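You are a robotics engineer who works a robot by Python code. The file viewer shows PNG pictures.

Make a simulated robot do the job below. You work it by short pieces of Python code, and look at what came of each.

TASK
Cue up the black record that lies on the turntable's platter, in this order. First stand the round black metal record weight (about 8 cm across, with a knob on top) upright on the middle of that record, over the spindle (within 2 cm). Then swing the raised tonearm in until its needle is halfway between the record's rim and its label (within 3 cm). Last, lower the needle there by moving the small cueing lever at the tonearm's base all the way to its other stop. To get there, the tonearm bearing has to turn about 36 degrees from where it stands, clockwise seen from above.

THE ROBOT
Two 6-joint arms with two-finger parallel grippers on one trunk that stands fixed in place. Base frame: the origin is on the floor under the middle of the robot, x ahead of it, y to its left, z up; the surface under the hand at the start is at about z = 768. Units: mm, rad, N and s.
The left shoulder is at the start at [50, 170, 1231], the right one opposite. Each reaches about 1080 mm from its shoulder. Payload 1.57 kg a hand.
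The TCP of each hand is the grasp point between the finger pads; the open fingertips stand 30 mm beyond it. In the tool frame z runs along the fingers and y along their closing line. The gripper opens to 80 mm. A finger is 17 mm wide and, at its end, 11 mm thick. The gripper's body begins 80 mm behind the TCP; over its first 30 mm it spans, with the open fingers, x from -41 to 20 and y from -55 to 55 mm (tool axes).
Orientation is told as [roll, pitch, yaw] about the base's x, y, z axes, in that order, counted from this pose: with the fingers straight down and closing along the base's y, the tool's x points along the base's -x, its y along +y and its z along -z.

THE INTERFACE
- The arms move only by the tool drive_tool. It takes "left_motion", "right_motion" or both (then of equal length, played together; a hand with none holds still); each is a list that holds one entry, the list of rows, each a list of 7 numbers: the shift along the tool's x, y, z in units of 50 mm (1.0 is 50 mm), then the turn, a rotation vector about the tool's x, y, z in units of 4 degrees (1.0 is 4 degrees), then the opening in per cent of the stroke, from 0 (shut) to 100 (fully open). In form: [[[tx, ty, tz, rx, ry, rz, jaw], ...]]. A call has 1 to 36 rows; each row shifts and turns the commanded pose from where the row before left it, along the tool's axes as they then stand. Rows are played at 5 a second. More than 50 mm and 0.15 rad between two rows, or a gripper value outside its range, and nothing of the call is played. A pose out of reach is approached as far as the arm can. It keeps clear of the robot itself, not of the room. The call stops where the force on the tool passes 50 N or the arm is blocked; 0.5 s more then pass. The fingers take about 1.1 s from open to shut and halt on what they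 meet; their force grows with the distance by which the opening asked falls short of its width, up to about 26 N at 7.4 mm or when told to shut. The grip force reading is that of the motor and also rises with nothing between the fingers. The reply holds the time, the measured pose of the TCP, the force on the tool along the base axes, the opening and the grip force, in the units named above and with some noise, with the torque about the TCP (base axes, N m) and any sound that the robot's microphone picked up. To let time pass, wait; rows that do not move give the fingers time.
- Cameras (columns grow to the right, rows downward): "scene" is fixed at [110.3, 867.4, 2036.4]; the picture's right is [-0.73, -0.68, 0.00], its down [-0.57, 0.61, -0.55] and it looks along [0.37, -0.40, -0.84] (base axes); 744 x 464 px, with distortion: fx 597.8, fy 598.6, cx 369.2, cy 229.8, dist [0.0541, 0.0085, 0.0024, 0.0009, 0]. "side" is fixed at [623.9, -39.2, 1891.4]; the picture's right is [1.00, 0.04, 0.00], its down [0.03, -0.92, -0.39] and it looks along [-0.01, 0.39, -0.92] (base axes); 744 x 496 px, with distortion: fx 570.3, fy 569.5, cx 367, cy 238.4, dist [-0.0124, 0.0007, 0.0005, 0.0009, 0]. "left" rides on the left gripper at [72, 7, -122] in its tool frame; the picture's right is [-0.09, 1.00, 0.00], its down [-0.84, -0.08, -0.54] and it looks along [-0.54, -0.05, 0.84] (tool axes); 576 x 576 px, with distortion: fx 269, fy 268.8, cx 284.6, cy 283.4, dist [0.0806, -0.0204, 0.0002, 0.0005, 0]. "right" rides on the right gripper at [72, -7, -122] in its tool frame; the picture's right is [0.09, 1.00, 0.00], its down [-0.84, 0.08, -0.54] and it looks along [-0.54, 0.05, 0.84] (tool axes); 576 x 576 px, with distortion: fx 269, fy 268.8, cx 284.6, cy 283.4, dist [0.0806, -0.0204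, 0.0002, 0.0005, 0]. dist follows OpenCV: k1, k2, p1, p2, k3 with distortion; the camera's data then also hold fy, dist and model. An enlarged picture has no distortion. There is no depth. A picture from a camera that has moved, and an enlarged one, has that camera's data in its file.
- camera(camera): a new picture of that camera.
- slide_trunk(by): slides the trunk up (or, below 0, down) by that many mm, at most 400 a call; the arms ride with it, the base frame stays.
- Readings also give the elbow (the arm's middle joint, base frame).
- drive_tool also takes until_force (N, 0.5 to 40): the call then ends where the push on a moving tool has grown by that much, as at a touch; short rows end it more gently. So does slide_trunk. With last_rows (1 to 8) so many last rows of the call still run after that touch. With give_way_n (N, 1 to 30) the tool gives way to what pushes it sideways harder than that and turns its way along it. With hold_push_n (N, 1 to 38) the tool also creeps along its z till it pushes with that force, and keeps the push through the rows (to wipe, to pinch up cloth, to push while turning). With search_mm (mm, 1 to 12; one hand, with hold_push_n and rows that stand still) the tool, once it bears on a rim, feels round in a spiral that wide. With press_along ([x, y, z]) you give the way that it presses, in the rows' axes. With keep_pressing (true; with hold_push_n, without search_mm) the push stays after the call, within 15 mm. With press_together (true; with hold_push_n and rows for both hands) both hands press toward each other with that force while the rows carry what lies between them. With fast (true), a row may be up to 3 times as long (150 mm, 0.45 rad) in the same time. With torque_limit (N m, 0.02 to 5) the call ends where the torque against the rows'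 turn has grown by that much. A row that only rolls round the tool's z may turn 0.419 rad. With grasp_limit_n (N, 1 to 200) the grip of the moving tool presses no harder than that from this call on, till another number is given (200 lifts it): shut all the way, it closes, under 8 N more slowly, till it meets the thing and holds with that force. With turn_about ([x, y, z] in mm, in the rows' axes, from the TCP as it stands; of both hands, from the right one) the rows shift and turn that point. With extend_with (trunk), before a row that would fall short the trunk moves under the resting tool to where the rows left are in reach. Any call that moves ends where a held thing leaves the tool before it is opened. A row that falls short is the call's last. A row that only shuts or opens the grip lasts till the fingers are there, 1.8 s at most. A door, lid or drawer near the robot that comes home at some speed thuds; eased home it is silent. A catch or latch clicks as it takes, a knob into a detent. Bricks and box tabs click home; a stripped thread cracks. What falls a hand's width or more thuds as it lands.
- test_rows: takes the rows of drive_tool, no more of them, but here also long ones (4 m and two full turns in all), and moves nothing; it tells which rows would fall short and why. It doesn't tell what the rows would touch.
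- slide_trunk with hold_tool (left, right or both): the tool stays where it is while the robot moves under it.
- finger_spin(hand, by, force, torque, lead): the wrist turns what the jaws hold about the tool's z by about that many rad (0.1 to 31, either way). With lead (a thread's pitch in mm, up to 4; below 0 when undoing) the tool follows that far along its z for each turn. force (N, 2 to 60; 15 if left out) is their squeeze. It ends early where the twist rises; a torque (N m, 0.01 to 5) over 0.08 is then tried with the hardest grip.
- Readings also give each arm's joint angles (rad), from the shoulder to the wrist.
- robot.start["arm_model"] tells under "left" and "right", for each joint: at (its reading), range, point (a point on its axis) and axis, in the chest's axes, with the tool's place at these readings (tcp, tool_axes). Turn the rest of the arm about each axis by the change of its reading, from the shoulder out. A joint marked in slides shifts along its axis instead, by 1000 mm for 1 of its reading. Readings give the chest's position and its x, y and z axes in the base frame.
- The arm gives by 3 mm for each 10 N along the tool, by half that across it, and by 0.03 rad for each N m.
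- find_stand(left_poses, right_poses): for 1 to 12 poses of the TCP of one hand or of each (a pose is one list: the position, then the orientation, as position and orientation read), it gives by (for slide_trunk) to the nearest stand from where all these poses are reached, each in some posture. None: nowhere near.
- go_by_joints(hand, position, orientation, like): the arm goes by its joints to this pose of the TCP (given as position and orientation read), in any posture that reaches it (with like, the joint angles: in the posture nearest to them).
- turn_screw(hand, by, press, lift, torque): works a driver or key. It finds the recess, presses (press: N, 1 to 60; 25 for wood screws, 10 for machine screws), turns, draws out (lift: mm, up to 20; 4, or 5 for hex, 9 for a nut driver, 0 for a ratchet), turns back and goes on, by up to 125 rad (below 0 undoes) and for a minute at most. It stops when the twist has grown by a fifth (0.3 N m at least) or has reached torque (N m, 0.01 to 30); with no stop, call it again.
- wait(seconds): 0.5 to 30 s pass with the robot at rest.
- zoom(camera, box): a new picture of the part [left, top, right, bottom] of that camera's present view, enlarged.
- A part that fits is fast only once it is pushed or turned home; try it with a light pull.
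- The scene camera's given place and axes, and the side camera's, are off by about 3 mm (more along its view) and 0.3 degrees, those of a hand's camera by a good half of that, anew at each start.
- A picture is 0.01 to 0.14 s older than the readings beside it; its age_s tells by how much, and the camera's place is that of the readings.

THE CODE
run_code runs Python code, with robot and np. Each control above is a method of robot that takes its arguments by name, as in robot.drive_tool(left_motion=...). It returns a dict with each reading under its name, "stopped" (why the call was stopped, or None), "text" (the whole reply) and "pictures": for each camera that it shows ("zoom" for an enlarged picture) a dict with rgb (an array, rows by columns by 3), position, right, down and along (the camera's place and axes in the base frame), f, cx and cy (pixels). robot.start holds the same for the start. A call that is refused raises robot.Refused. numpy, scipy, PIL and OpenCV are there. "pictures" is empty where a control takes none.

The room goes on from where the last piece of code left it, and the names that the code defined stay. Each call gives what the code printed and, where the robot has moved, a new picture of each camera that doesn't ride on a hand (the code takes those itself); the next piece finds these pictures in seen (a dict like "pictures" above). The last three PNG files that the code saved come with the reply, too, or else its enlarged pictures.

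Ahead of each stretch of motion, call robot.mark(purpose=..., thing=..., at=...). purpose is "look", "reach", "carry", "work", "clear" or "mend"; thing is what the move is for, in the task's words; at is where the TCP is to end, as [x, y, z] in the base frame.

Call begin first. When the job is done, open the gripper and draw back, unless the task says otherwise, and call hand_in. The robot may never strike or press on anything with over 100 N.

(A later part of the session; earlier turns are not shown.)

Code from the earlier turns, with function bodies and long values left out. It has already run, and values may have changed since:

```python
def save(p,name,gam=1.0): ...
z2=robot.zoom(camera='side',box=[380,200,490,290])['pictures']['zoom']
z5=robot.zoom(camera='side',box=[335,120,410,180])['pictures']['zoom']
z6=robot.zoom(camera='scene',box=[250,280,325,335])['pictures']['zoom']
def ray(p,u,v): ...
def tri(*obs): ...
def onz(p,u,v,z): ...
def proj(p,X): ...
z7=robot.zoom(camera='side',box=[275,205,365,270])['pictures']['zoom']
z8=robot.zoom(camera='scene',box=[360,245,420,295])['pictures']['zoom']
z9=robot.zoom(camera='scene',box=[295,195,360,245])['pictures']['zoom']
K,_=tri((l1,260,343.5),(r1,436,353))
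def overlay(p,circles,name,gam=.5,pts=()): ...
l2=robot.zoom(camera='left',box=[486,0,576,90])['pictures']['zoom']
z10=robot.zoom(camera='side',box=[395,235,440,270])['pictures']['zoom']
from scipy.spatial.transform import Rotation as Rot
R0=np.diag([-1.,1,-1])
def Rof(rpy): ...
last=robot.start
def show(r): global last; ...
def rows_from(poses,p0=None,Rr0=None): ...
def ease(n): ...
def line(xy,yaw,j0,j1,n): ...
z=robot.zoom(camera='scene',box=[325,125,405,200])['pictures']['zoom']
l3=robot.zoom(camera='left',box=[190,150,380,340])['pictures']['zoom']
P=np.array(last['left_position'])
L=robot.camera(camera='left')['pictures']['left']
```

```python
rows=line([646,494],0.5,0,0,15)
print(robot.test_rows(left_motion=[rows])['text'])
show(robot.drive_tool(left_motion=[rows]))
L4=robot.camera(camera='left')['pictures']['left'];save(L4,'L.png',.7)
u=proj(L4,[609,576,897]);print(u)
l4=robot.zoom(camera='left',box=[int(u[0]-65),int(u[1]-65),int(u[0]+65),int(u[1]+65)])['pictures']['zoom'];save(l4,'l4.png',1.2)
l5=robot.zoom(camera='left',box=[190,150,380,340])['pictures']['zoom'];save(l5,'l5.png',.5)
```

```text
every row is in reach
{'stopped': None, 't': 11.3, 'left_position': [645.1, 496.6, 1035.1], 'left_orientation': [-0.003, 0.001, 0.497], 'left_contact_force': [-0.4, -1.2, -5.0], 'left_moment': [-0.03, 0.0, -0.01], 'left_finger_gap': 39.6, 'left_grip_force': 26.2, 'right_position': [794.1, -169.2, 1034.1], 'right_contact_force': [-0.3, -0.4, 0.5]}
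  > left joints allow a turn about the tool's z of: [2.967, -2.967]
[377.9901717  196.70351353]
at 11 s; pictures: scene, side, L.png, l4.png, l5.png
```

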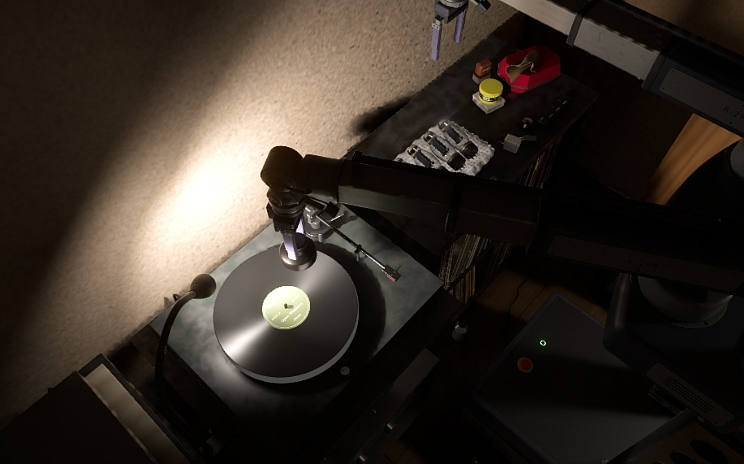

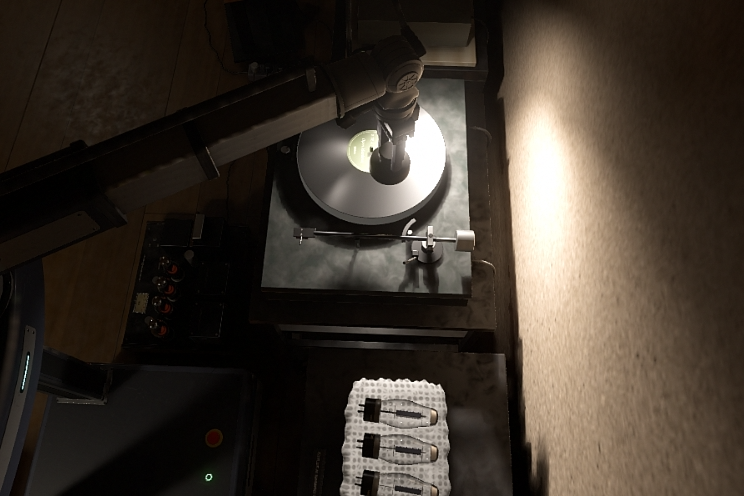

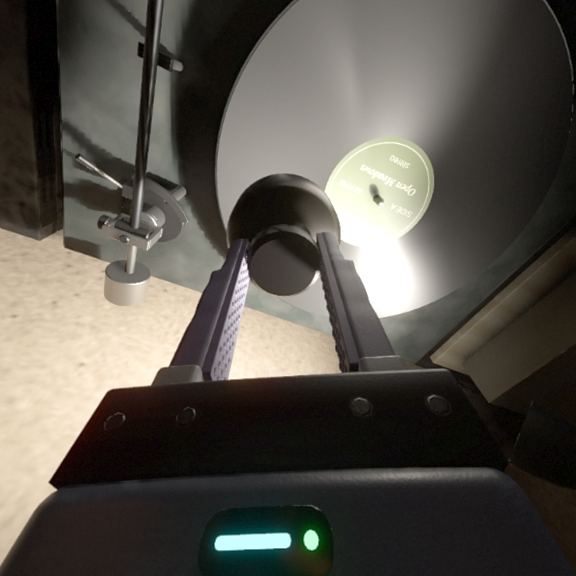

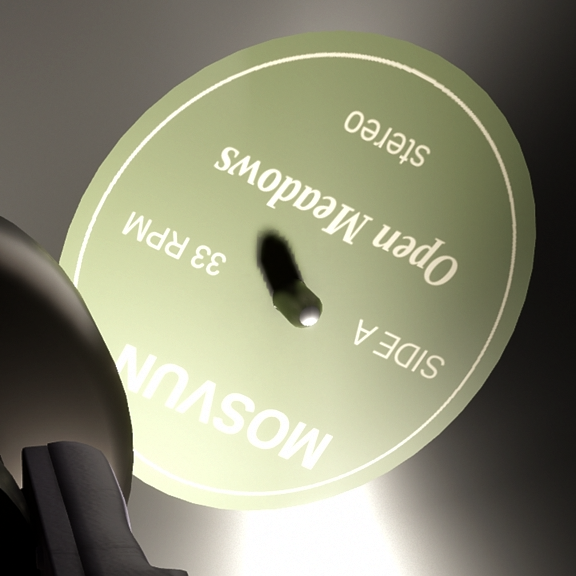

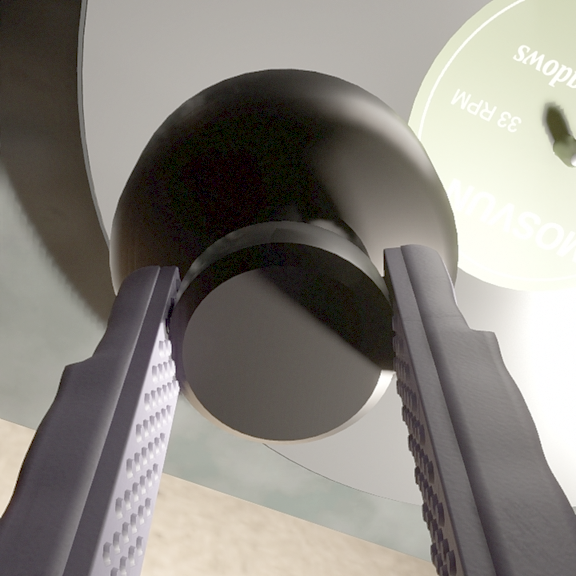

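```python
l6=robot.zoom(camera='left',box=[60,135,200,275])['pictures']['zoom'];save(l6,'l6.png',.7)
z12=robot.zoom(camera='side',box=[385,215,475,300])['pictures']['zoom'];save(z12,'z12.png',.6)
print('spindle tip',tri((z5,364,222),(l4,309,317)),tri((z6,354,200),(l4,309,317)),tri((z6,354,200),(z5,364,222),(l4,309,317)))
from scipy.optimize import least_squares
def fitc(p,uv,z):
    X=np.array([onz(p,u,v,z)[:2] for u,v in uv])
    s=least_squares(lambda c:np.linalg.norm(X-c[:2],axis=1)-c[2],[*X.mean(0),50]);return s.x.round(1),np.abs(s.fun).max().round(2)
lab=[(345,31),(536,228),(253,510),(60,268),(163,110),(497,112),(443,421)]
for z in(893,896,899): print(z,fitc(l4,lab,z),fitc(z5,[(159,260),(568,256),(362,83),(362,435)],z),fitc(z6,[(159,250),(561,215),(375,50),(345,414)],z))
print(fitc(l5,[(183,355),(392,340),(283,440),(283,243)],last['left_position'][2]-4),last['left_position'])
```

```text
spindle tip (array([609.7, 569.8, 926.1]), [0.7, 0.7]) (array([613.2, 577. , 911.2]), [2.3, 2.3]) (array([611.6, 577.1, 914.1]), [2.9, 1.7, 2.5])
893 (array([611.2, 577.6,  49.5]), np.float64(1.26)) (array([609.9, 581.5,  50.1]), np.float64(0.01)) (array([616.8, 577.3,  50.2]), np.float64(0.04))
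896 (array([610.8, 576.4,  48.9]), np.float64(1.23)) (array([610. , 579.6,  50. ]), np.float64(0.04)) (array([615.4, 578. ,  50. ]), np.float64(0.04))
899 (array([610.4, 575.1,  48.4]), np.float64(1.22)) (array([610. , 577.8,  49.8]), np.float64(0.04)) (array([614.1, 578.8,  49.9]), np.float64(0.02))
(array([642.3, 496. ,  18.7]), np.float64(0.64)) [645.1, 496.6, 1035.1]
at 11 s; pictures: l6.png, z12.png
```

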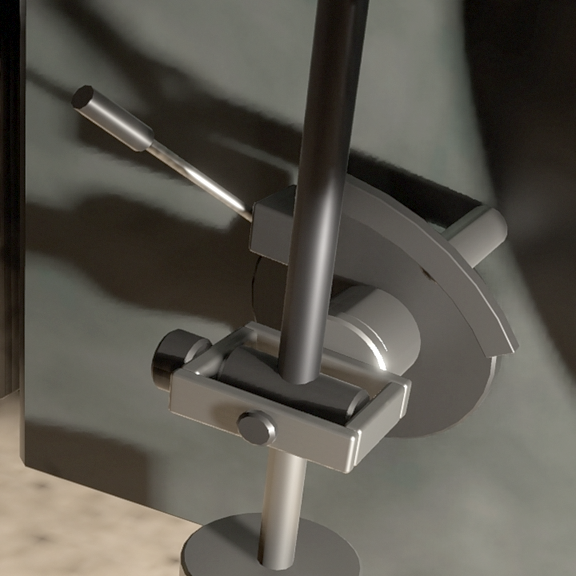

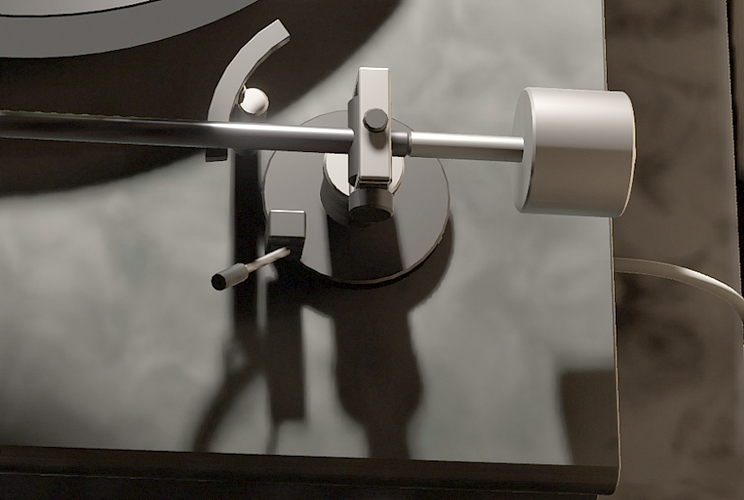

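```python
print(fitc(l5,[(183,355),(392,340),(283,440),(225,287)],last['left_position'][2]-4),last['left_position'])
show(robot.drive_tool(left_motion=[line([611.2,577.2],0.6,0,0,5)]))
if np.linalg.norm(np.array(last['left_position'][:2])-[611.2,577.2])<3:
    show(robot.slide_trunk(by=986-last['left_position'][2]))
L=robot.camera(camera='left')['pictures']['left'];save(L,'L.png',.7)
z=robot.zoom(camera='scene',box=[235,250,335,335])['pictures']['zoom'];save(z,'z.png',.7)
```

```text
(array([643.9, 497.1,  17.7]), np.float64(0.67)) [645.1, 496.6, 1035.1]
{'stopped': None, 't': 12.7, 'left_position': [611.0, 576.0, 1033.1], 'left_orientation': [-0.002, 0.001, 0.602], 'left_contact_force': [0.5, 0.3, -5.1], 'left_moment': [0.0, 0.01, -0.01], 'left_finger_gap': 39.6, 'left_grip_force': 26.4, 'right_position': [793.8, -169.8, 1033.1], 'right_contact_force': [-0.8, -0.2, 0.1]}
  > left joints allow a turn about the tool's z of: [0.0, 0.0]
{'stopped': None, 't': 13.9, 'left_position': [610.7, 576.1, 987.4], 'left_orientation': [-0.002, 0.001, 0.602], 'left_contact_force': [0.0, 0.5, -4.0], 'left_moment': [-0.02, 0.05, 0.0], 'left_finger_gap': 39.6, 'left_grip_force': 25.8, 'right_position': [793.9, -169.0, 988.8], 'right_contact_force': [-0.7, -0.1, 0.0]}
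at 14 s; pictures: scene, side, L.png, z.png
```

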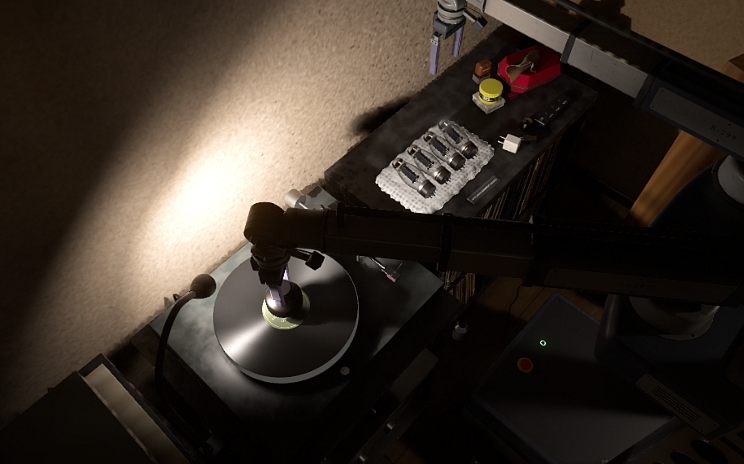

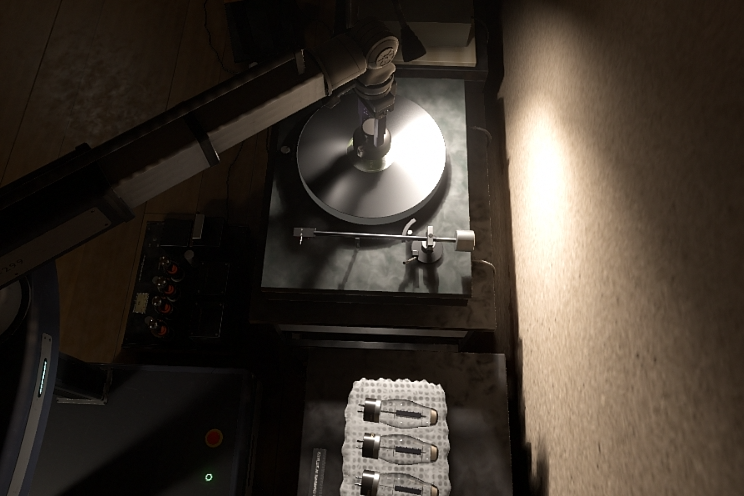

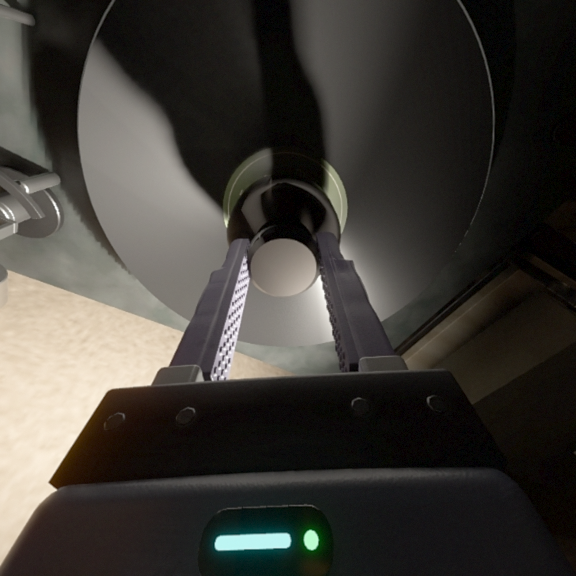

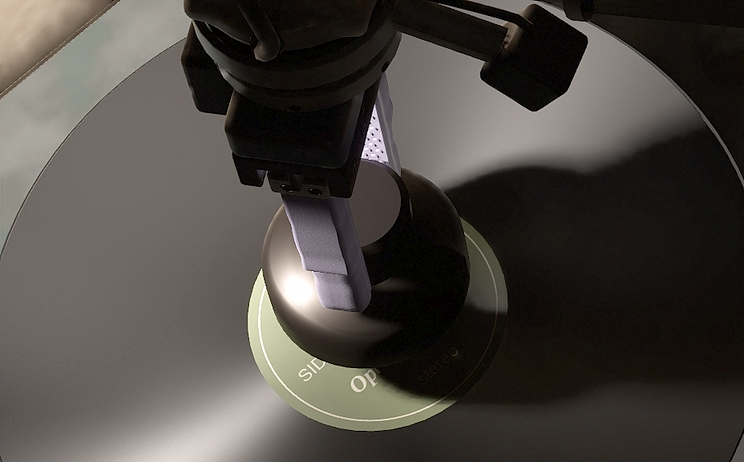

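```python
show(robot.slide_trunk(by=-30,until_force=3.5))
L=robot.camera(camera='left')['pictures']['left'];save(L,'L.png',.7)
z=robot.zoom(camera='scene',box=[235,250,335,335])['pictures']['zoom'];save(z,'z.png',.7)
zz=robot.zoom(camera='side',box=[335,110,410,180])['pictures']['zoom'];save(zz,'zz.png',.7)
```

```text
{'stopped': 'the force on the tool changed by as much as was asked; the commanded pose is now the measured one', 't': 16.3, 'left_position': [610.0, 577.2, 962.9], 'left_orientation': [0.001, 0.004, 0.603], 'left_contact_force': [-1.4, 1.6, -5.1], 'left_moment': [0.04, 0.05, 0.04], 'left_finger_gap': 39.6, 'left_grip_force': 25.8, 'right_position': [794.7, -169.5, 963.5], 'right_contact_force': [1.3, 0.1, 0.5]}
  > stopped: the force on the tool changed by as much as was asked; the commanded pose is now the measured one
at 16 s; pictures: scene, side, L.png, z.png, zz.png
```

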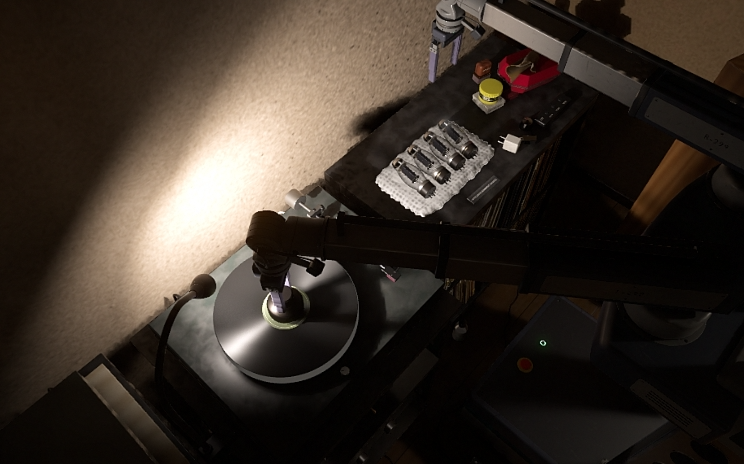

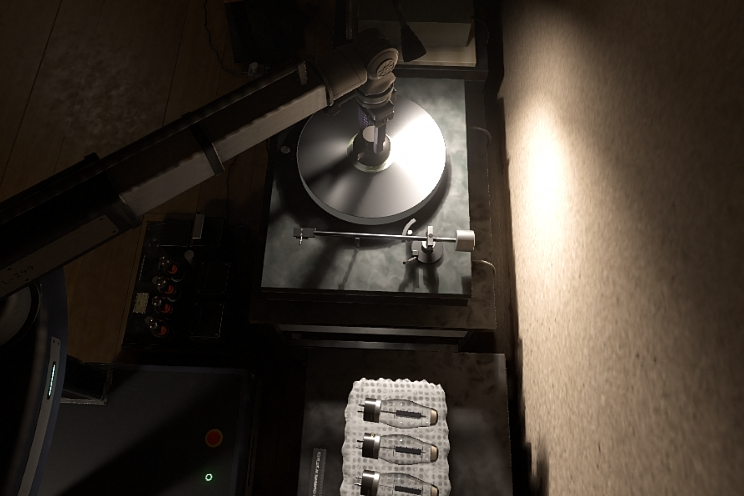

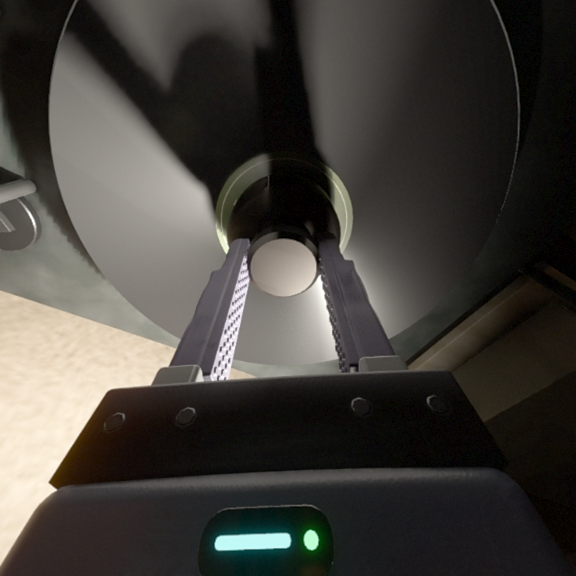

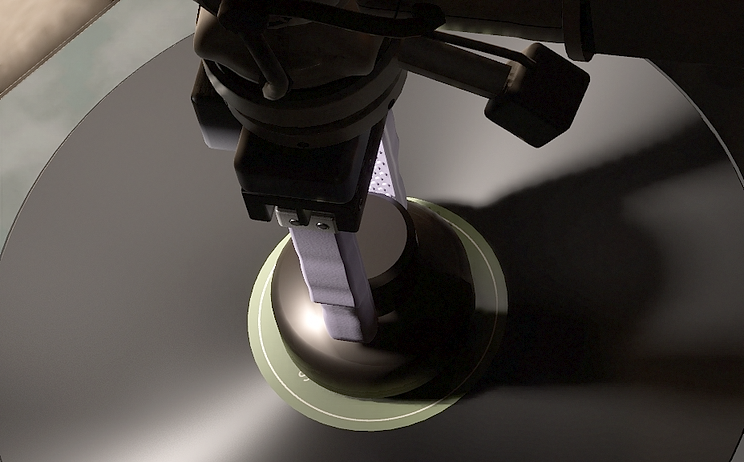

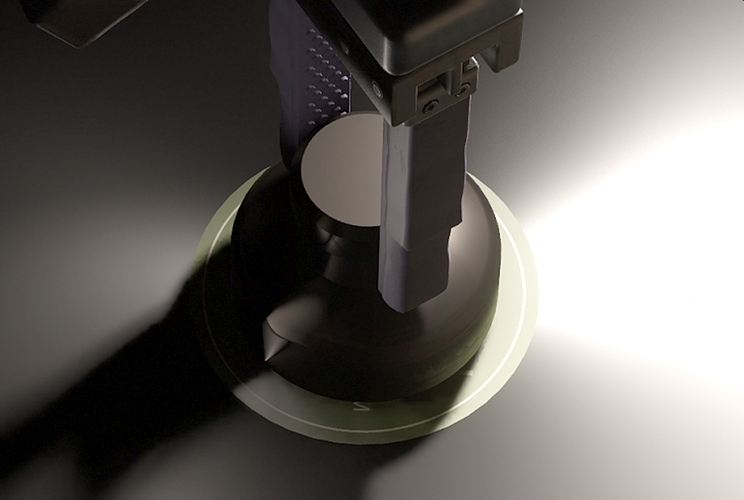

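```python
show(robot.slide_trunk(by=-1.5))
```

```text
{'stopped': None, 't': 16.9, 'left_position': [609.9, 577.2, 963.1], 'left_orientation': [0.001, 0.004, 0.603], 'left_contact_force': [-0.7, 0.9, -2.9], 'left_moment': [0.0, -0.03, -0.03], 'left_finger_gap': 39.6, 'left_grip_force': 25.8, 'right_position': [794.5, -169.4, 963.7], 'right_contact_force': [-0.1, 0.1, 0.0]}
at 17 s; pictures: scene, side
```

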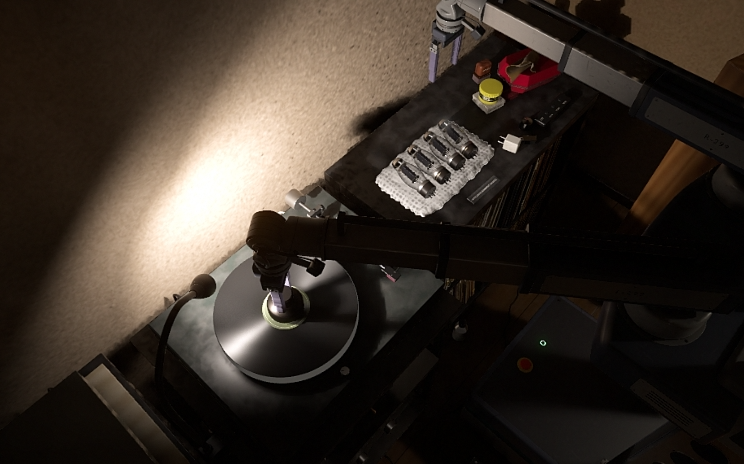

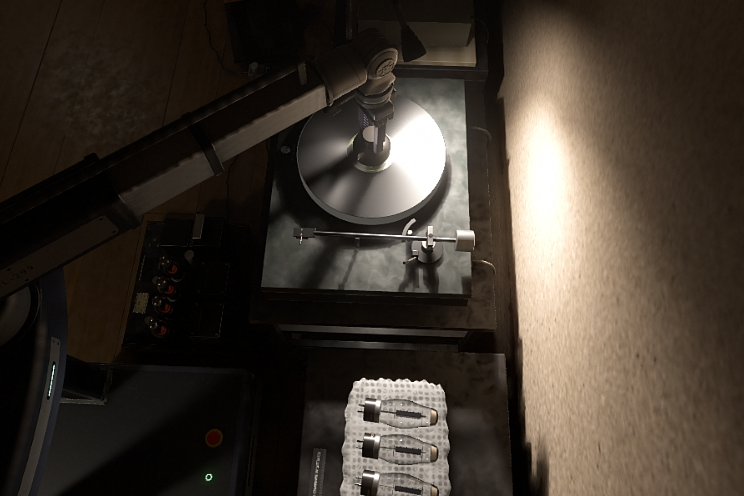

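```python
robot.mark(purpose='clear',thing='record weight',at=[610,577,1002])
show(robot.drive_tool(left_motion=[[[0,0,0,0,0,0,75]]]))
show(robot.slide_trunk(by=39))
robot.mark(purpose='reach',thing='tonearm',at=[532,379,944])
show(robot.drive_tool(left_motion=[line([532,379],0.0,75,40,9)]))
L7=robot.camera(camera='left')['pictures']['left'];save(L7,'L.png',.6)
l7=robot.zoom(camera='left',box=[200,90,370,260])['pictures']['zoom'];save(l7,'l7.png',.6)
zz=robot.zoom(camera='scene',box=[250,270,325,335])['pictures']['zoom'];save(zz,'zz.png',.7)
```

```text
{'stopped': None, 't': 18.0, 'left_position': [609.1, 576.3, 961.0], 'left_orientation': [0.001, 0.004, 0.603], 'left_contact_force': [-0.6, 0.4, 0.3], 'left_moment': [0.04, -0.05, -0.02], 'left_finger_gap': 60.3, 'left_grip_force': 0.0, 'right_position': [792.4, -168.7, 961.0], 'right_contact_force': [-0.6, -0.1, 1.4]}
  > left joints allow a turn about the tool's z of: [2.967, -2.967]
{'stopped': None, 't': 19.1, 'left_position': [609.1, 576.5, 999.8], 'left_orientation': [0.001, 0.004, 0.603], 'left_contact_force': [0.1, -0.1, 0.3], 'left_moment': [0.03, -0.01, 0.01], 'left_finger_gap': 60.3, 'left_grip_force': 0.1, 'right_position': [792.6, -169.4, 1000.7], 'right_contact_force': [-0.3, 0.3, 0.3]}
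{'stopped': None, 't': 21.7, 'left_position': [533.0, 378.4, 999.3], 'left_orientation': [0.002, 0.003, -0.003], 'left_contact_force': [0.3, 0.1, 1.0], 'left_moment': [0.01, -0.01, 0.0], 'left_finger_gap': 32.0, 'left_grip_force': 0.1, 'right_position': [792.9, -169.5, 1000.8], 'right_contact_force': [-0.8, 0.1, -0.1]}
  > left joints allow a turn about the tool's z of: [2.443, -3.316]
at 22 s; pictures: scene, side, L.png, l7.png, zz.png
```

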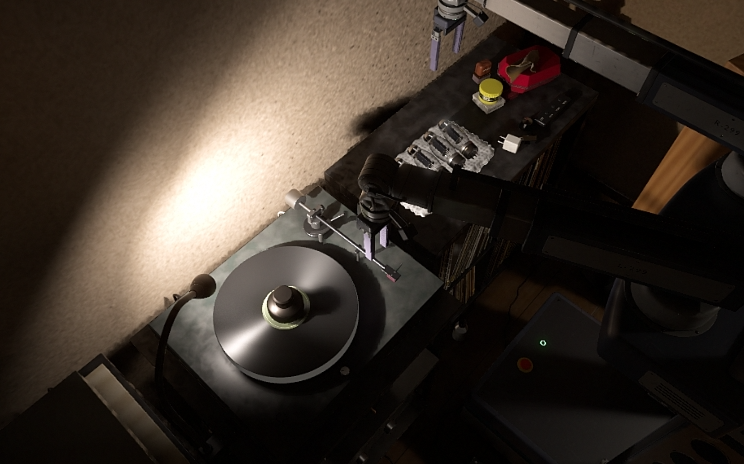

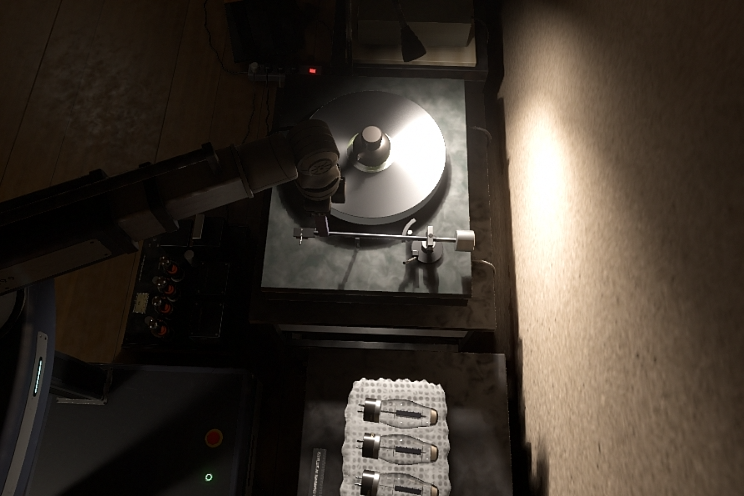

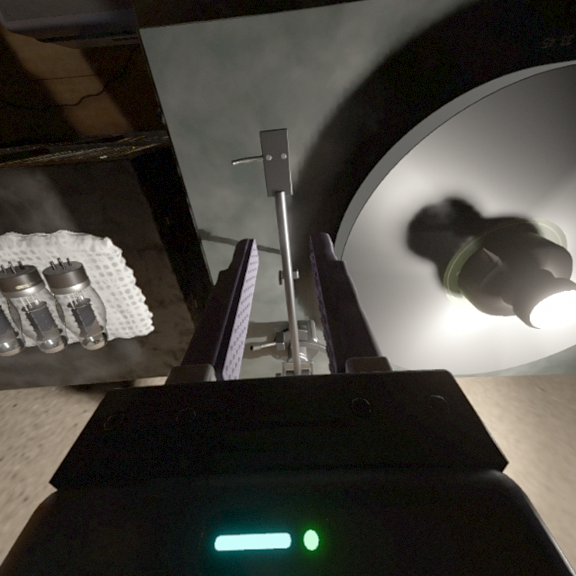

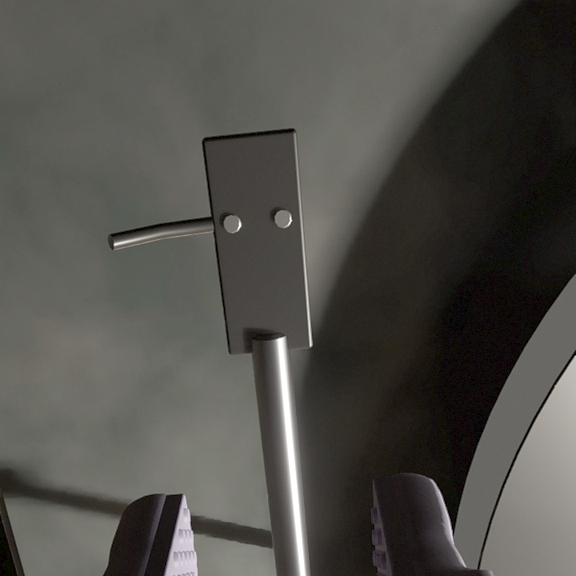

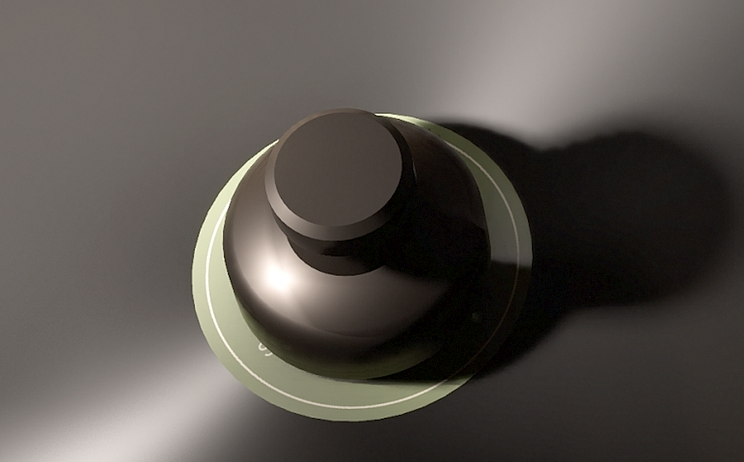

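```python
print('screw in',tri((z7,232,189),(z8,386,277),(l7,283,219)), onz(l7,283,219,929))
print('screw out',tri((z7,228,227),(z8,415,248),(l7,232,224)), onz(l7,232,224,929))
print('tube',onz(l7,252,345,926),onz(l7,287,342,926),onz(l7,264,470,925),onz(l7,298,467,925))
print('bearing',tri((z9,250,132),(z2,347,195),(l6,254,429)),onz(l6,254,429,936))
print('lever tip',tri((z9,527,172),(z2,199,349),(l6,82,96)),onz(l6,82,96,914))
l8=robot.zoom(camera='left',box=[240,300,330,380])['pictures']['zoom'];save(l8,'l8.png',.6)
z13=robot.zoom(camera='side',box=[285,85,460,235])['pictures']['zoom'];save(z13,'z13.png',.7)
```

```text
screw in (array([488.9, 383.6, 931.1]), [1.1, 3.4, 2.7]) [487.5 381.5 929. ]
screw out (array([488.8, 373.7, 931.6]), [1.1, 3.5, 2.5]) [487.4 371.7 929. ]
tube [511.2 372.8 926. ] [511.3 380.1 926. ] [539.3 372.3 925. ] [539.3 380.  925. ]
bearing (array([725.4, 379.6, 936.1]), [3.7, 1.0, 2.7]) [722.4 379.3 936. ]
lever tip (array([678.5, 332.2, 915.1]), [3.5, 1.3, 2.3]) [676.5 331.9 914. ]
at 22 s; pictures: l8.png, z13.png
```

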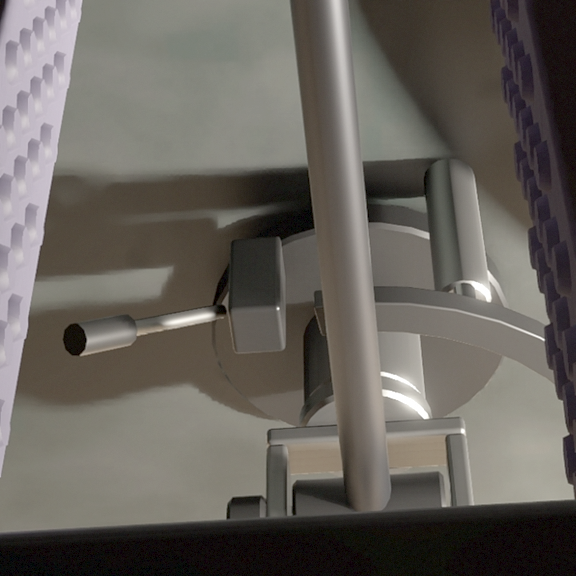

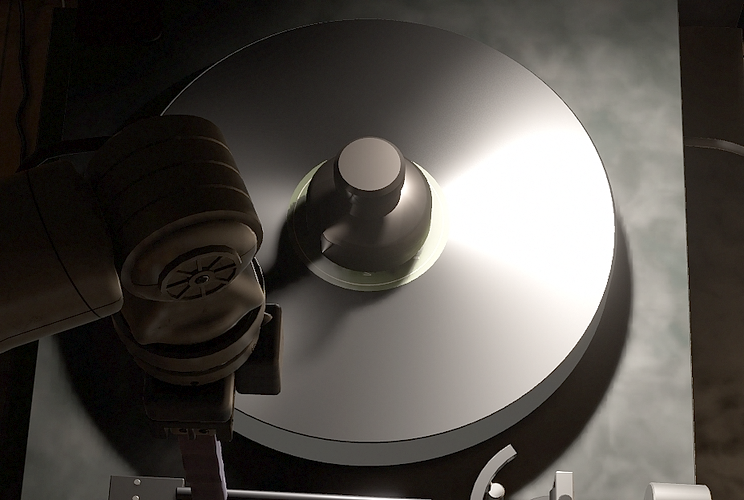

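```python
show(robot.slide_trunk(by=945-last['left_position'][2]))
rows=line([532.5,376.5],0.0,40,16,3)
show(robot.drive_tool(left_motion=[rows]))
l9=robot.zoom(camera='left',box=[200,130,370,300])['pictures']['zoom'];save(l9,'l9.png',.6)
zz=robot.zoom(camera='scene',box=[345,225,420,295])['pictures']['zoom'];save(zz,'zz.png',.7)
```

```text
{'stopped': None, 't': 23.0, 'left_position': [531.7, 378.7, 945.9], 'left_orientation': [0.002, 0.003, -0.001], 'left_contact_force': [-0.5, -0.2, 0.7], 'left_moment': [0.02, 0.03, -0.04], 'left_finger_gap': 32.0, 'left_grip_force': 0.1, 'right_position': [794.0, -171.5, 944.8], 'right_contact_force': [0.1, 1.1, 0.0]}
{'stopped': None, 't': 24.2, 'left_position': [532.3, 376.8, 945.8], 'left_orientation': [0.002, 0.005, -0.001], 'left_contact_force': [-1.1, 0.6, 1.3], 'left_moment': [-0.01, -0.02, 0.02], 'left_finger_gap': 12.6, 'left_grip_force': 0.1, 'right_position': [794.0, -171.5, 944.8], 'right_contact_force': [0.5, 0.6, -0.1]}
  > left joints allow a turn about the tool's z of: [2.618, -3.316]
at 24 s; pictures: scene, side, l9.png, zz.png
```

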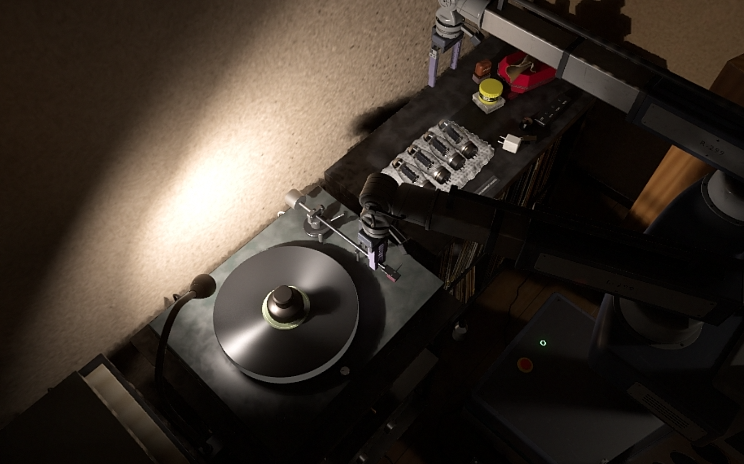

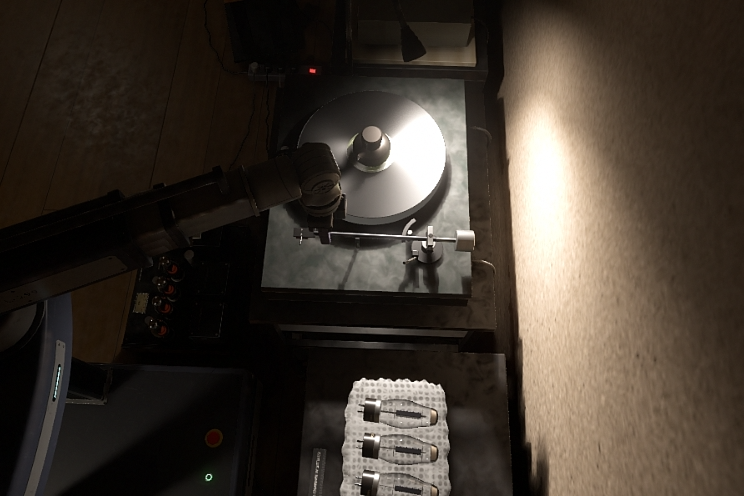

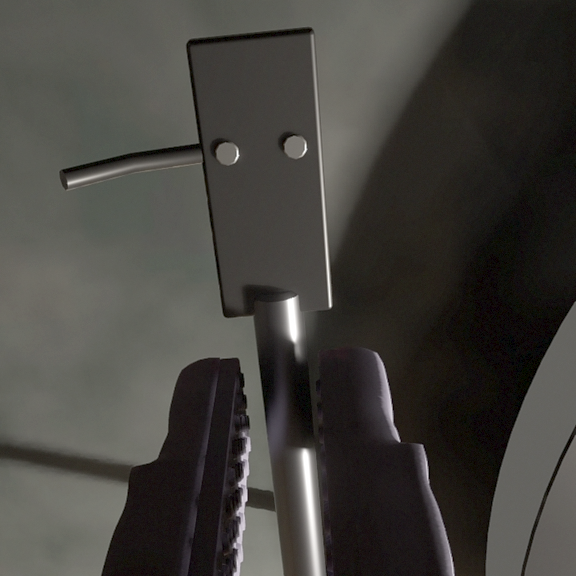

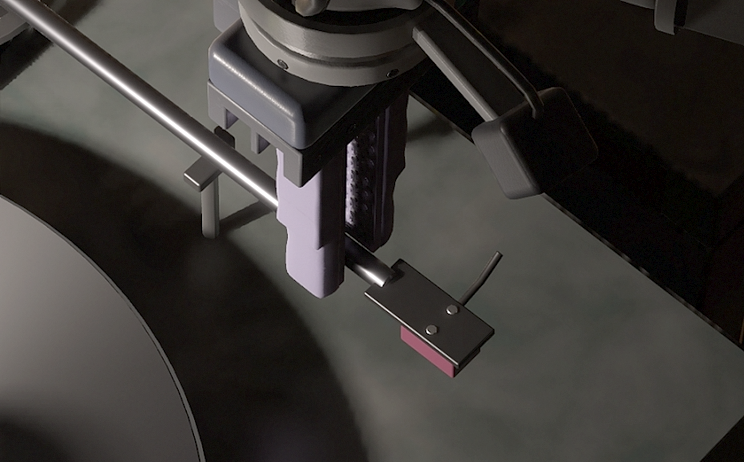

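```python
B=np.array([724,377.5,0.]);p=np.array(last['left_position'],float);B[2]=p[2]
A=-np.radians(36.3)
Rs=Rof([0,0,last['left_orientation'][2]])
poses=[(B+Rot.from_euler('z',A*s).apply(p-B),Rot.from_euler('z',A*s).as_matrix()@Rs,16) for s in ease(20)]
rows=rows_from(poses,Rr0=Rs)
t=robot.test_rows(left_motion=[rows])['text'];print(t,poses[-1][0])
if t.startswith('every'):
    robot.mark(purpose='work',thing='tonearm',at=[round(float(v),1) for v in poses[-1][0]])
    show(robot.drive_tool(left_motion=[rows],until_force=6))
l10=robot.zoom(camera='left',box=[200,130,370,300])['pictures']['zoom'];save(l10,'l10.png',.6)
L10=robot.camera(camera='left')['pictures']['left'];save(L10,'L.png',.6)
zz=robot.zoom(camera='side',box=[285,120,480,275])['pictures']['zoom'];save(zz,'zz.png',.7)
```

```text
every row is in reach [569.08913907 490.42477658 945.8       ]
{'stopped': None, 't': 29.9, 'left_position': [570.1, 491.4, 945.5], 'left_orientation': [-0.003, 0.004, -0.63], 'left_contact_force': [0.3, 0.2, 0.1], 'left_moment': [0.0, 0.01, 0.0], 'left_finger_gap': 12.6, 'left_grip_force': 0.0, 'right_position': [794.1, -171.3, 944.7], 'right_contact_force': [0.0, 0.1, -0.1]}
  > left joints allow a turn about the tool's z of: [1.745, -4.189]
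at 30 s; pictures: scene, side, l10.png, L.png, zz.png
```

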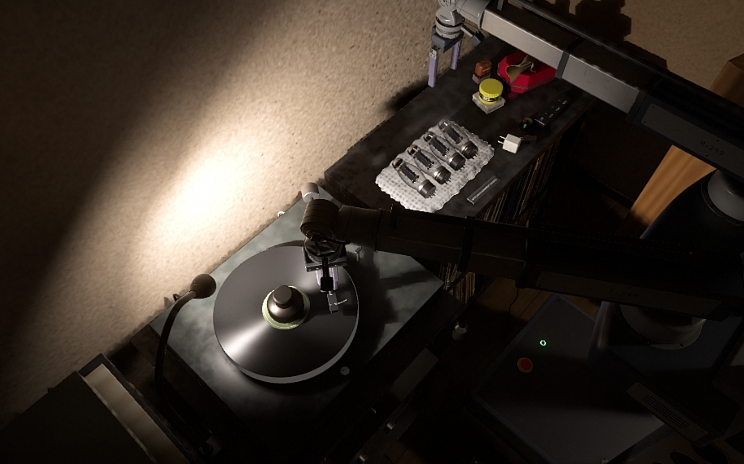

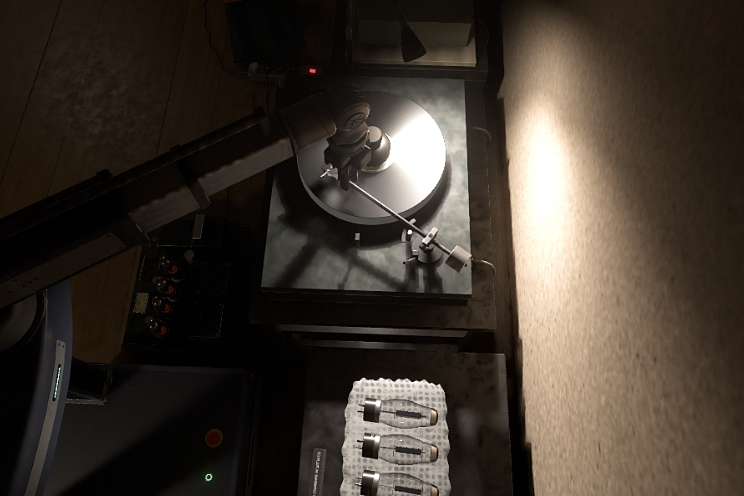

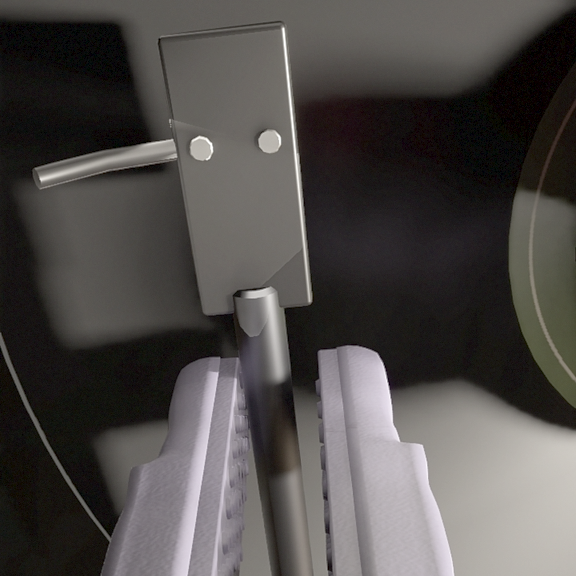

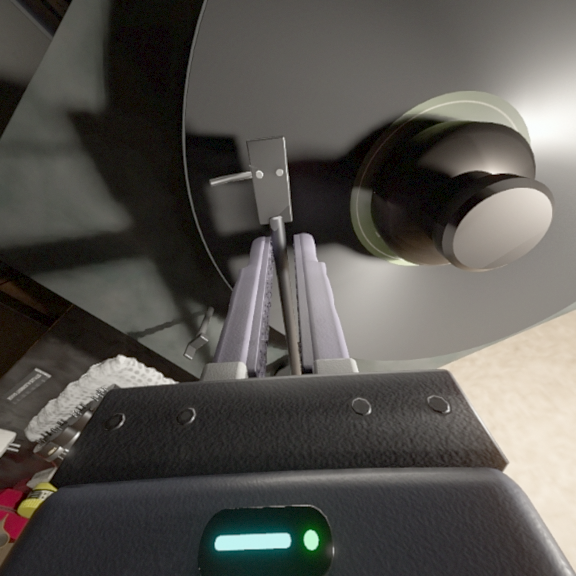

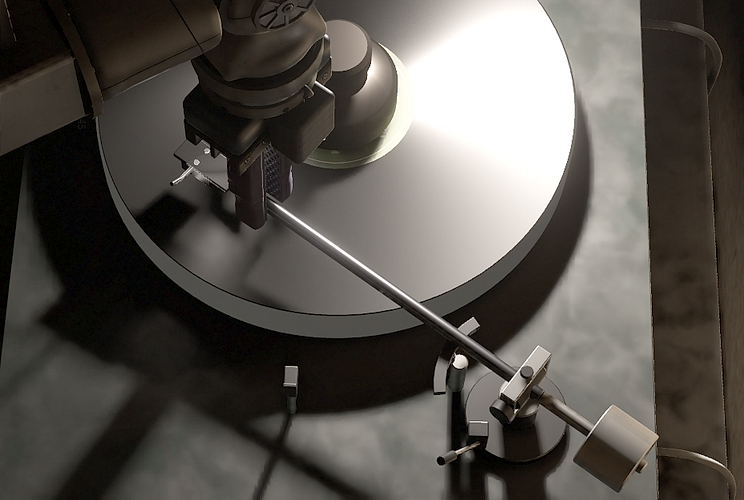

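```python
c,e=fitc(L10,[(205,0),(188,60),(183,130),(190,200),(205,248),(228,286)],896);print('rim',c,e)
c2,e=fitc(L10,[(470,91),(351,200),(372,258),(400,266),(517,110),(385,128)],896);print('label',c2,e)
a=onz(l10,201,148,929);b=onz(l10,270,141,929);m=(a+b)/2;print(a,b,np.linalg.norm(a-b))
d=m[:2]-B[:2];d/=np.linalg.norm(d);print('angle',np.degrees(np.arctan2(d[1],-d[0])))
for k in(0,5,10):print(k,np.linalg.norm(m[:2]+k*d-c2[:2]),np.linalg.norm(m[:2]+k*d-[609.5,576.5]))
print('tip hand cams',tri((l6,82,96),(l8,74,340)),tri((l6,82,96),(l8,74,340),(z10,177,398),(z9,527,172)))
print('root',tri((l2,398,210),(l8,226,311),(z10,345,321)),tri((l2,398,210),(l8,226,311),(l6,254,218)))
print('sleeve start',tri((l6,147,142),(l8,134,328),(z10,243,368),(z9,487,192)))
print('block top corners')
print(tri((z10,301,226),(l8,283,305),(z9,385,263)), onz(z10,301,226,897),onz(z10,389,227,897),onz(z10,389,288,897),onz(z10,299,286,897))
print(tri((z10,299,286),(l8,233,308),(l2,495,110)),tri((z10,389,288),(l8,236,352),(l2,451,259)))
print('plinth',tri((z7,659,328),(z8,76,144)))
```

```text
rim [607.4 574.5 148.2] 0.48
label [608.8 574.4  50. ] 1.15
[526.9 510.5 929. ] [532.7 518.5 929. ] 9.88129546162854
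angle 35.201373028617446
0 99.141363718682 100.9756901437173
5 100.76829297908368 102.54239756146326
10 102.61329221809852 104.32543599384742
tip hand cams (array([679.2, 328. , 907.8]), [0.3, 0.3]) (array([678.5, 330.8, 912.4]), [1.3, 3.5, 1.6, 4.8])
root (array([701.4, 352.8, 882.3]), [0.9, 1.7, 2.3]) (array([701.7, 351.6, 881.8]), [0.6, 0.8, 0.2])
sleeve start (array([686.8, 338.5, 902.9]), [1.6, 3.3, 1.6, 4.3])
block top corners
(array([696.9, 364.6, 889.7]), [2.2, 3.6, 4.7]) [694.5 362.7 897. ] [706.1 363.  897. ] [706.1 354.4 897. ] [694.3 354.2 897. ]
(array([694.8, 355.1, 888.3]), [2.4, 1.8, 1.0]) (array([706.4, 354.8, 888.9]), [2.6, 2.3, 0.8])
plinth (array([592. , 379.7, 865.5]), [2.8, 2.8])
at 30 s; pictures: none, as the robot has not moved
```

```python
def lever_rows(p,rpy):
    p=np.array(p,float); wz=p[2]+220
    TH=np.radians(20); tip1=np.array([688,331.])
    poses=[]
    for s in ease(10):
        R=Rof([0,TH*s,rpy[2]*(1-s)]); zt=R[:,2]
        tip=p[:2]+(tip1-p[:2])*s
        poses.append((np.array([*(tip-30*zt[:2]),wz+220*zt[2]]),R,35*(1-s)))
    return rows_from(poses,p0=p,Rr0=Rof([0,0,rpy[2]])),poses
rows,poses=lever_rows(last['left_position'],last['left_orientation'])
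t=robot.test_rows(left_motion=[rows])['text'];print(t)
if t.startswith('every'):
    robot.mark(purpose='clear',thing='tonearm',at=[570,491,980])
    show(robot.drive_tool(left_motion=[[[0,0,0,0,0,0,35]]]))
    show(robot.slide_trunk(by=35))
    robot.mark(purpose='reach',thing='cueing lever',at=[698,331,949])
    rows,poses=lever_rows(last['left_position'],last['left_orientation'])
    show(robot.drive_tool(left_motion=[rows]));print(poses[-1][0])
    l11=robot.zoom(camera='left',box=[220,150,380,310])['pictures']['zoom'];save(l11,'l11.png',.6)
    z14=robot.zoom(camera='side',box=[375,210,465,290])['pictures']['zoom'];save(z14,'z14.png',.6)
    z15=robot.zoom(camera='scene',box=[300,270,370,330])['pictures']['zoom'];save(z15,'z15.png',.6)
```

```text
every row is in reach
{'stopped': None, 't': 30.6, 'left_position': [570.0, 491.1, 945.5], 'left_orientation': [-0.003, 0.004, -0.63], 'left_contact_force': [0.6, 0.8, -0.4], 'left_moment': [-0.01, 0.01, -0.04], 'left_finger_gap': 27.6, 'left_grip_force': 0.2, 'right_position': [794.1, -171.3, 944.7], 'right_contact_force': [-1.1, 0.2, 0.3]}
  > left joints allow a turn about the tool's z of: [1.745, -4.189]
{'stopped': None, 't': 31.5, 'left_position': [569.9, 490.0, 981.3], 'left_orientation': [-0.003, 0.004, -0.63], 'left_contact_force': [-0.3, 0.3, 0.4], 'left_moment': [0.0, 0.02, -0.02], 'left_finger_gap': 27.6, 'left_grip_force': 0.1, 'right_position': [792.6, -170.3, 982.2], 'right_contact_force': [0.0, 0.5, 0.1]}
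{'stopped': None, 't': 33.9, 'left_position': [695.5, 329.9, 993.5], 'left_orientation': [0.002, 0.35, -0.007], 'left_contact_force': [0.1, -1.0, 0.1], 'left_moment': [-0.01, -0.01, 0.0], 'left_finger_gap': 0.1, 'left_grip_force': 20.4, 'right_position': [794.7, -170.2, 980.7], 'right_contact_force': [0.1, -0.4, -0.5]}
  > left joints allow a turn about the tool's z of: [2.618, -3.142]
[698.2606043  331.         994.56762343]
at 34 s; pictures: scene, side, l11.png, z14.png, z15.png
```

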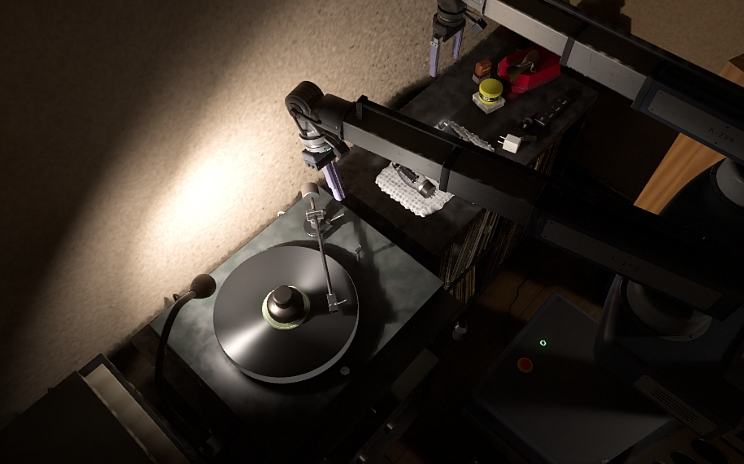

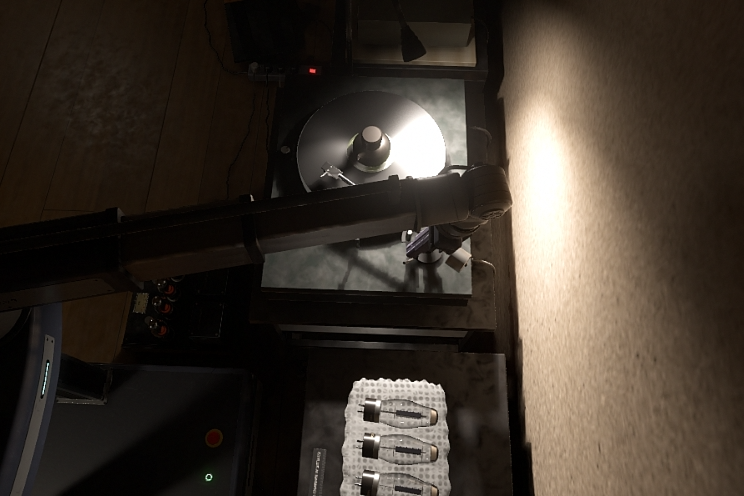

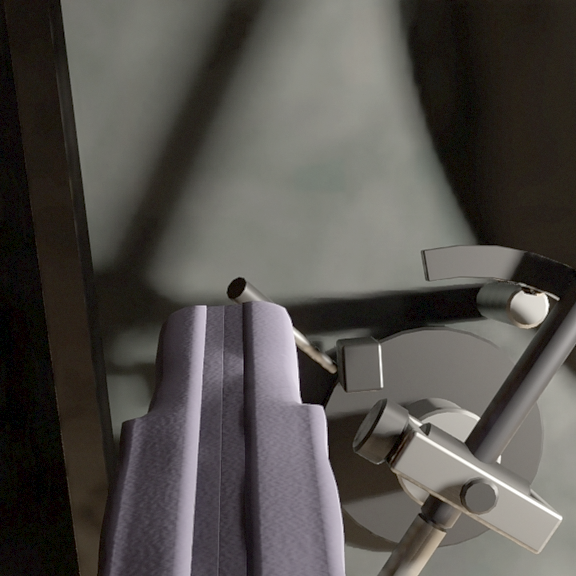

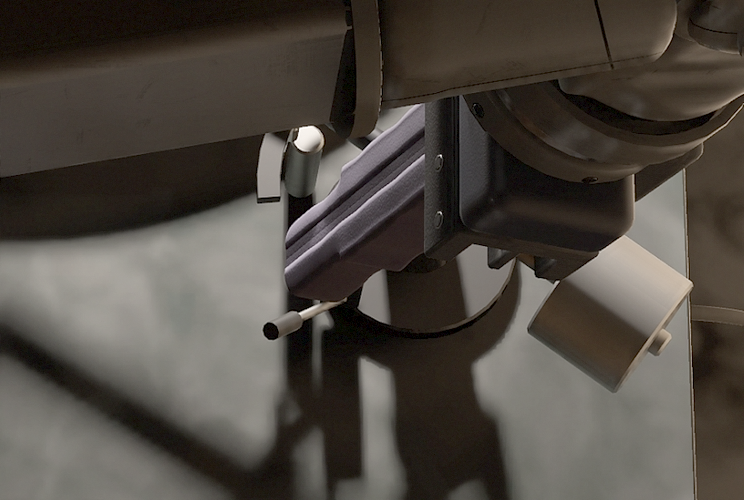

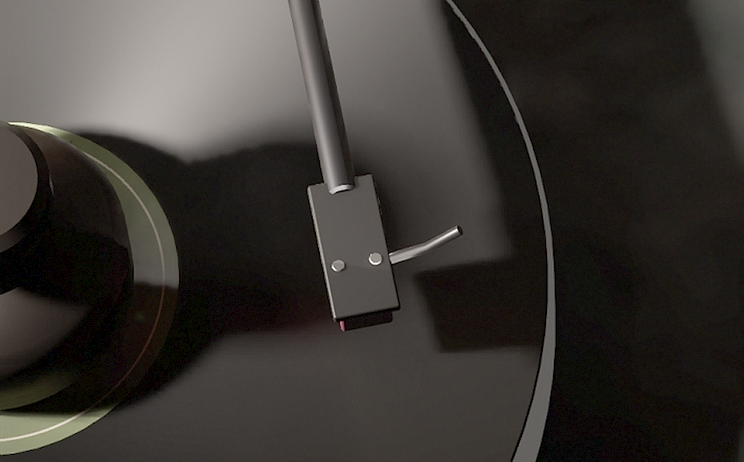

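```python
print('tip',tri((l6,82,96),(l8,74,340),(l11,236,288)),tri((l6,82,96),(l8,74,340),(l11,236,288),(z10,177,398)),onz(l11,236,288,910))
print('root',tri((l2,398,210),(l8,226,311),(l11,336,370)),onz(l11,336,370,882))
print('knob',onz(l11,353,450,918),onz(l11,385,398,918),'bearing',tri((l6,254,429),(l11,480,497)))
def tip(): return np.array(last['left_position'])+30*Rof(last['left_orientation'])[:,2]
T=tip();Rt=Rof(last['left_orientation']);print(T,proj(l11,T+8.5*Rt[:,0]),proj(z14,T+8.5*Rt[:,0]))
z16=robot.zoom(camera='side',box=[305,150,365,195])['pictures']['zoom'];save(z16,'z16.png',.6)
L11=robot.camera(camera='left')['pictures']['left'];save(L11,'L.png',.6)
print(proj(L11,[530,515,915]))
u=proj(L11,[530,515,915]);u=np.clip(u,45,531).astype(int)
l12=robot.zoom(camera='left',box=[int(u[0]-45),int(u[1]-45),int(u[0]+45),int(u[1]+45)])['pictures']['zoom'];save(l12,'l12.png',.6)
```

```text
tip (array([677.5, 329. , 909.8]), [0.8, 0.7, 0.5]) (array([677. , 330.1, 911.9]), [0.7, 1.9, 0.9, 2.1]) [677.  329.2 910. ]
root (array([701.3, 351.8, 881.8]), [0.9, 0.6, 0.5]) [700.7 352.  882. ]
knob [714.6 352.1 918. ] [703.6 359.9 918. ] bearing (array([724.7, 377.3, 931.6]), [0.5, 0.5])
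[685.21375837 330.0320063  965.31887498] [232.26142982 299.64073515] [281.07712085 266.85894558]
[572.23841548 -51.43244142]
at 34 s; pictures: z16.png, L.png, l12.png
```

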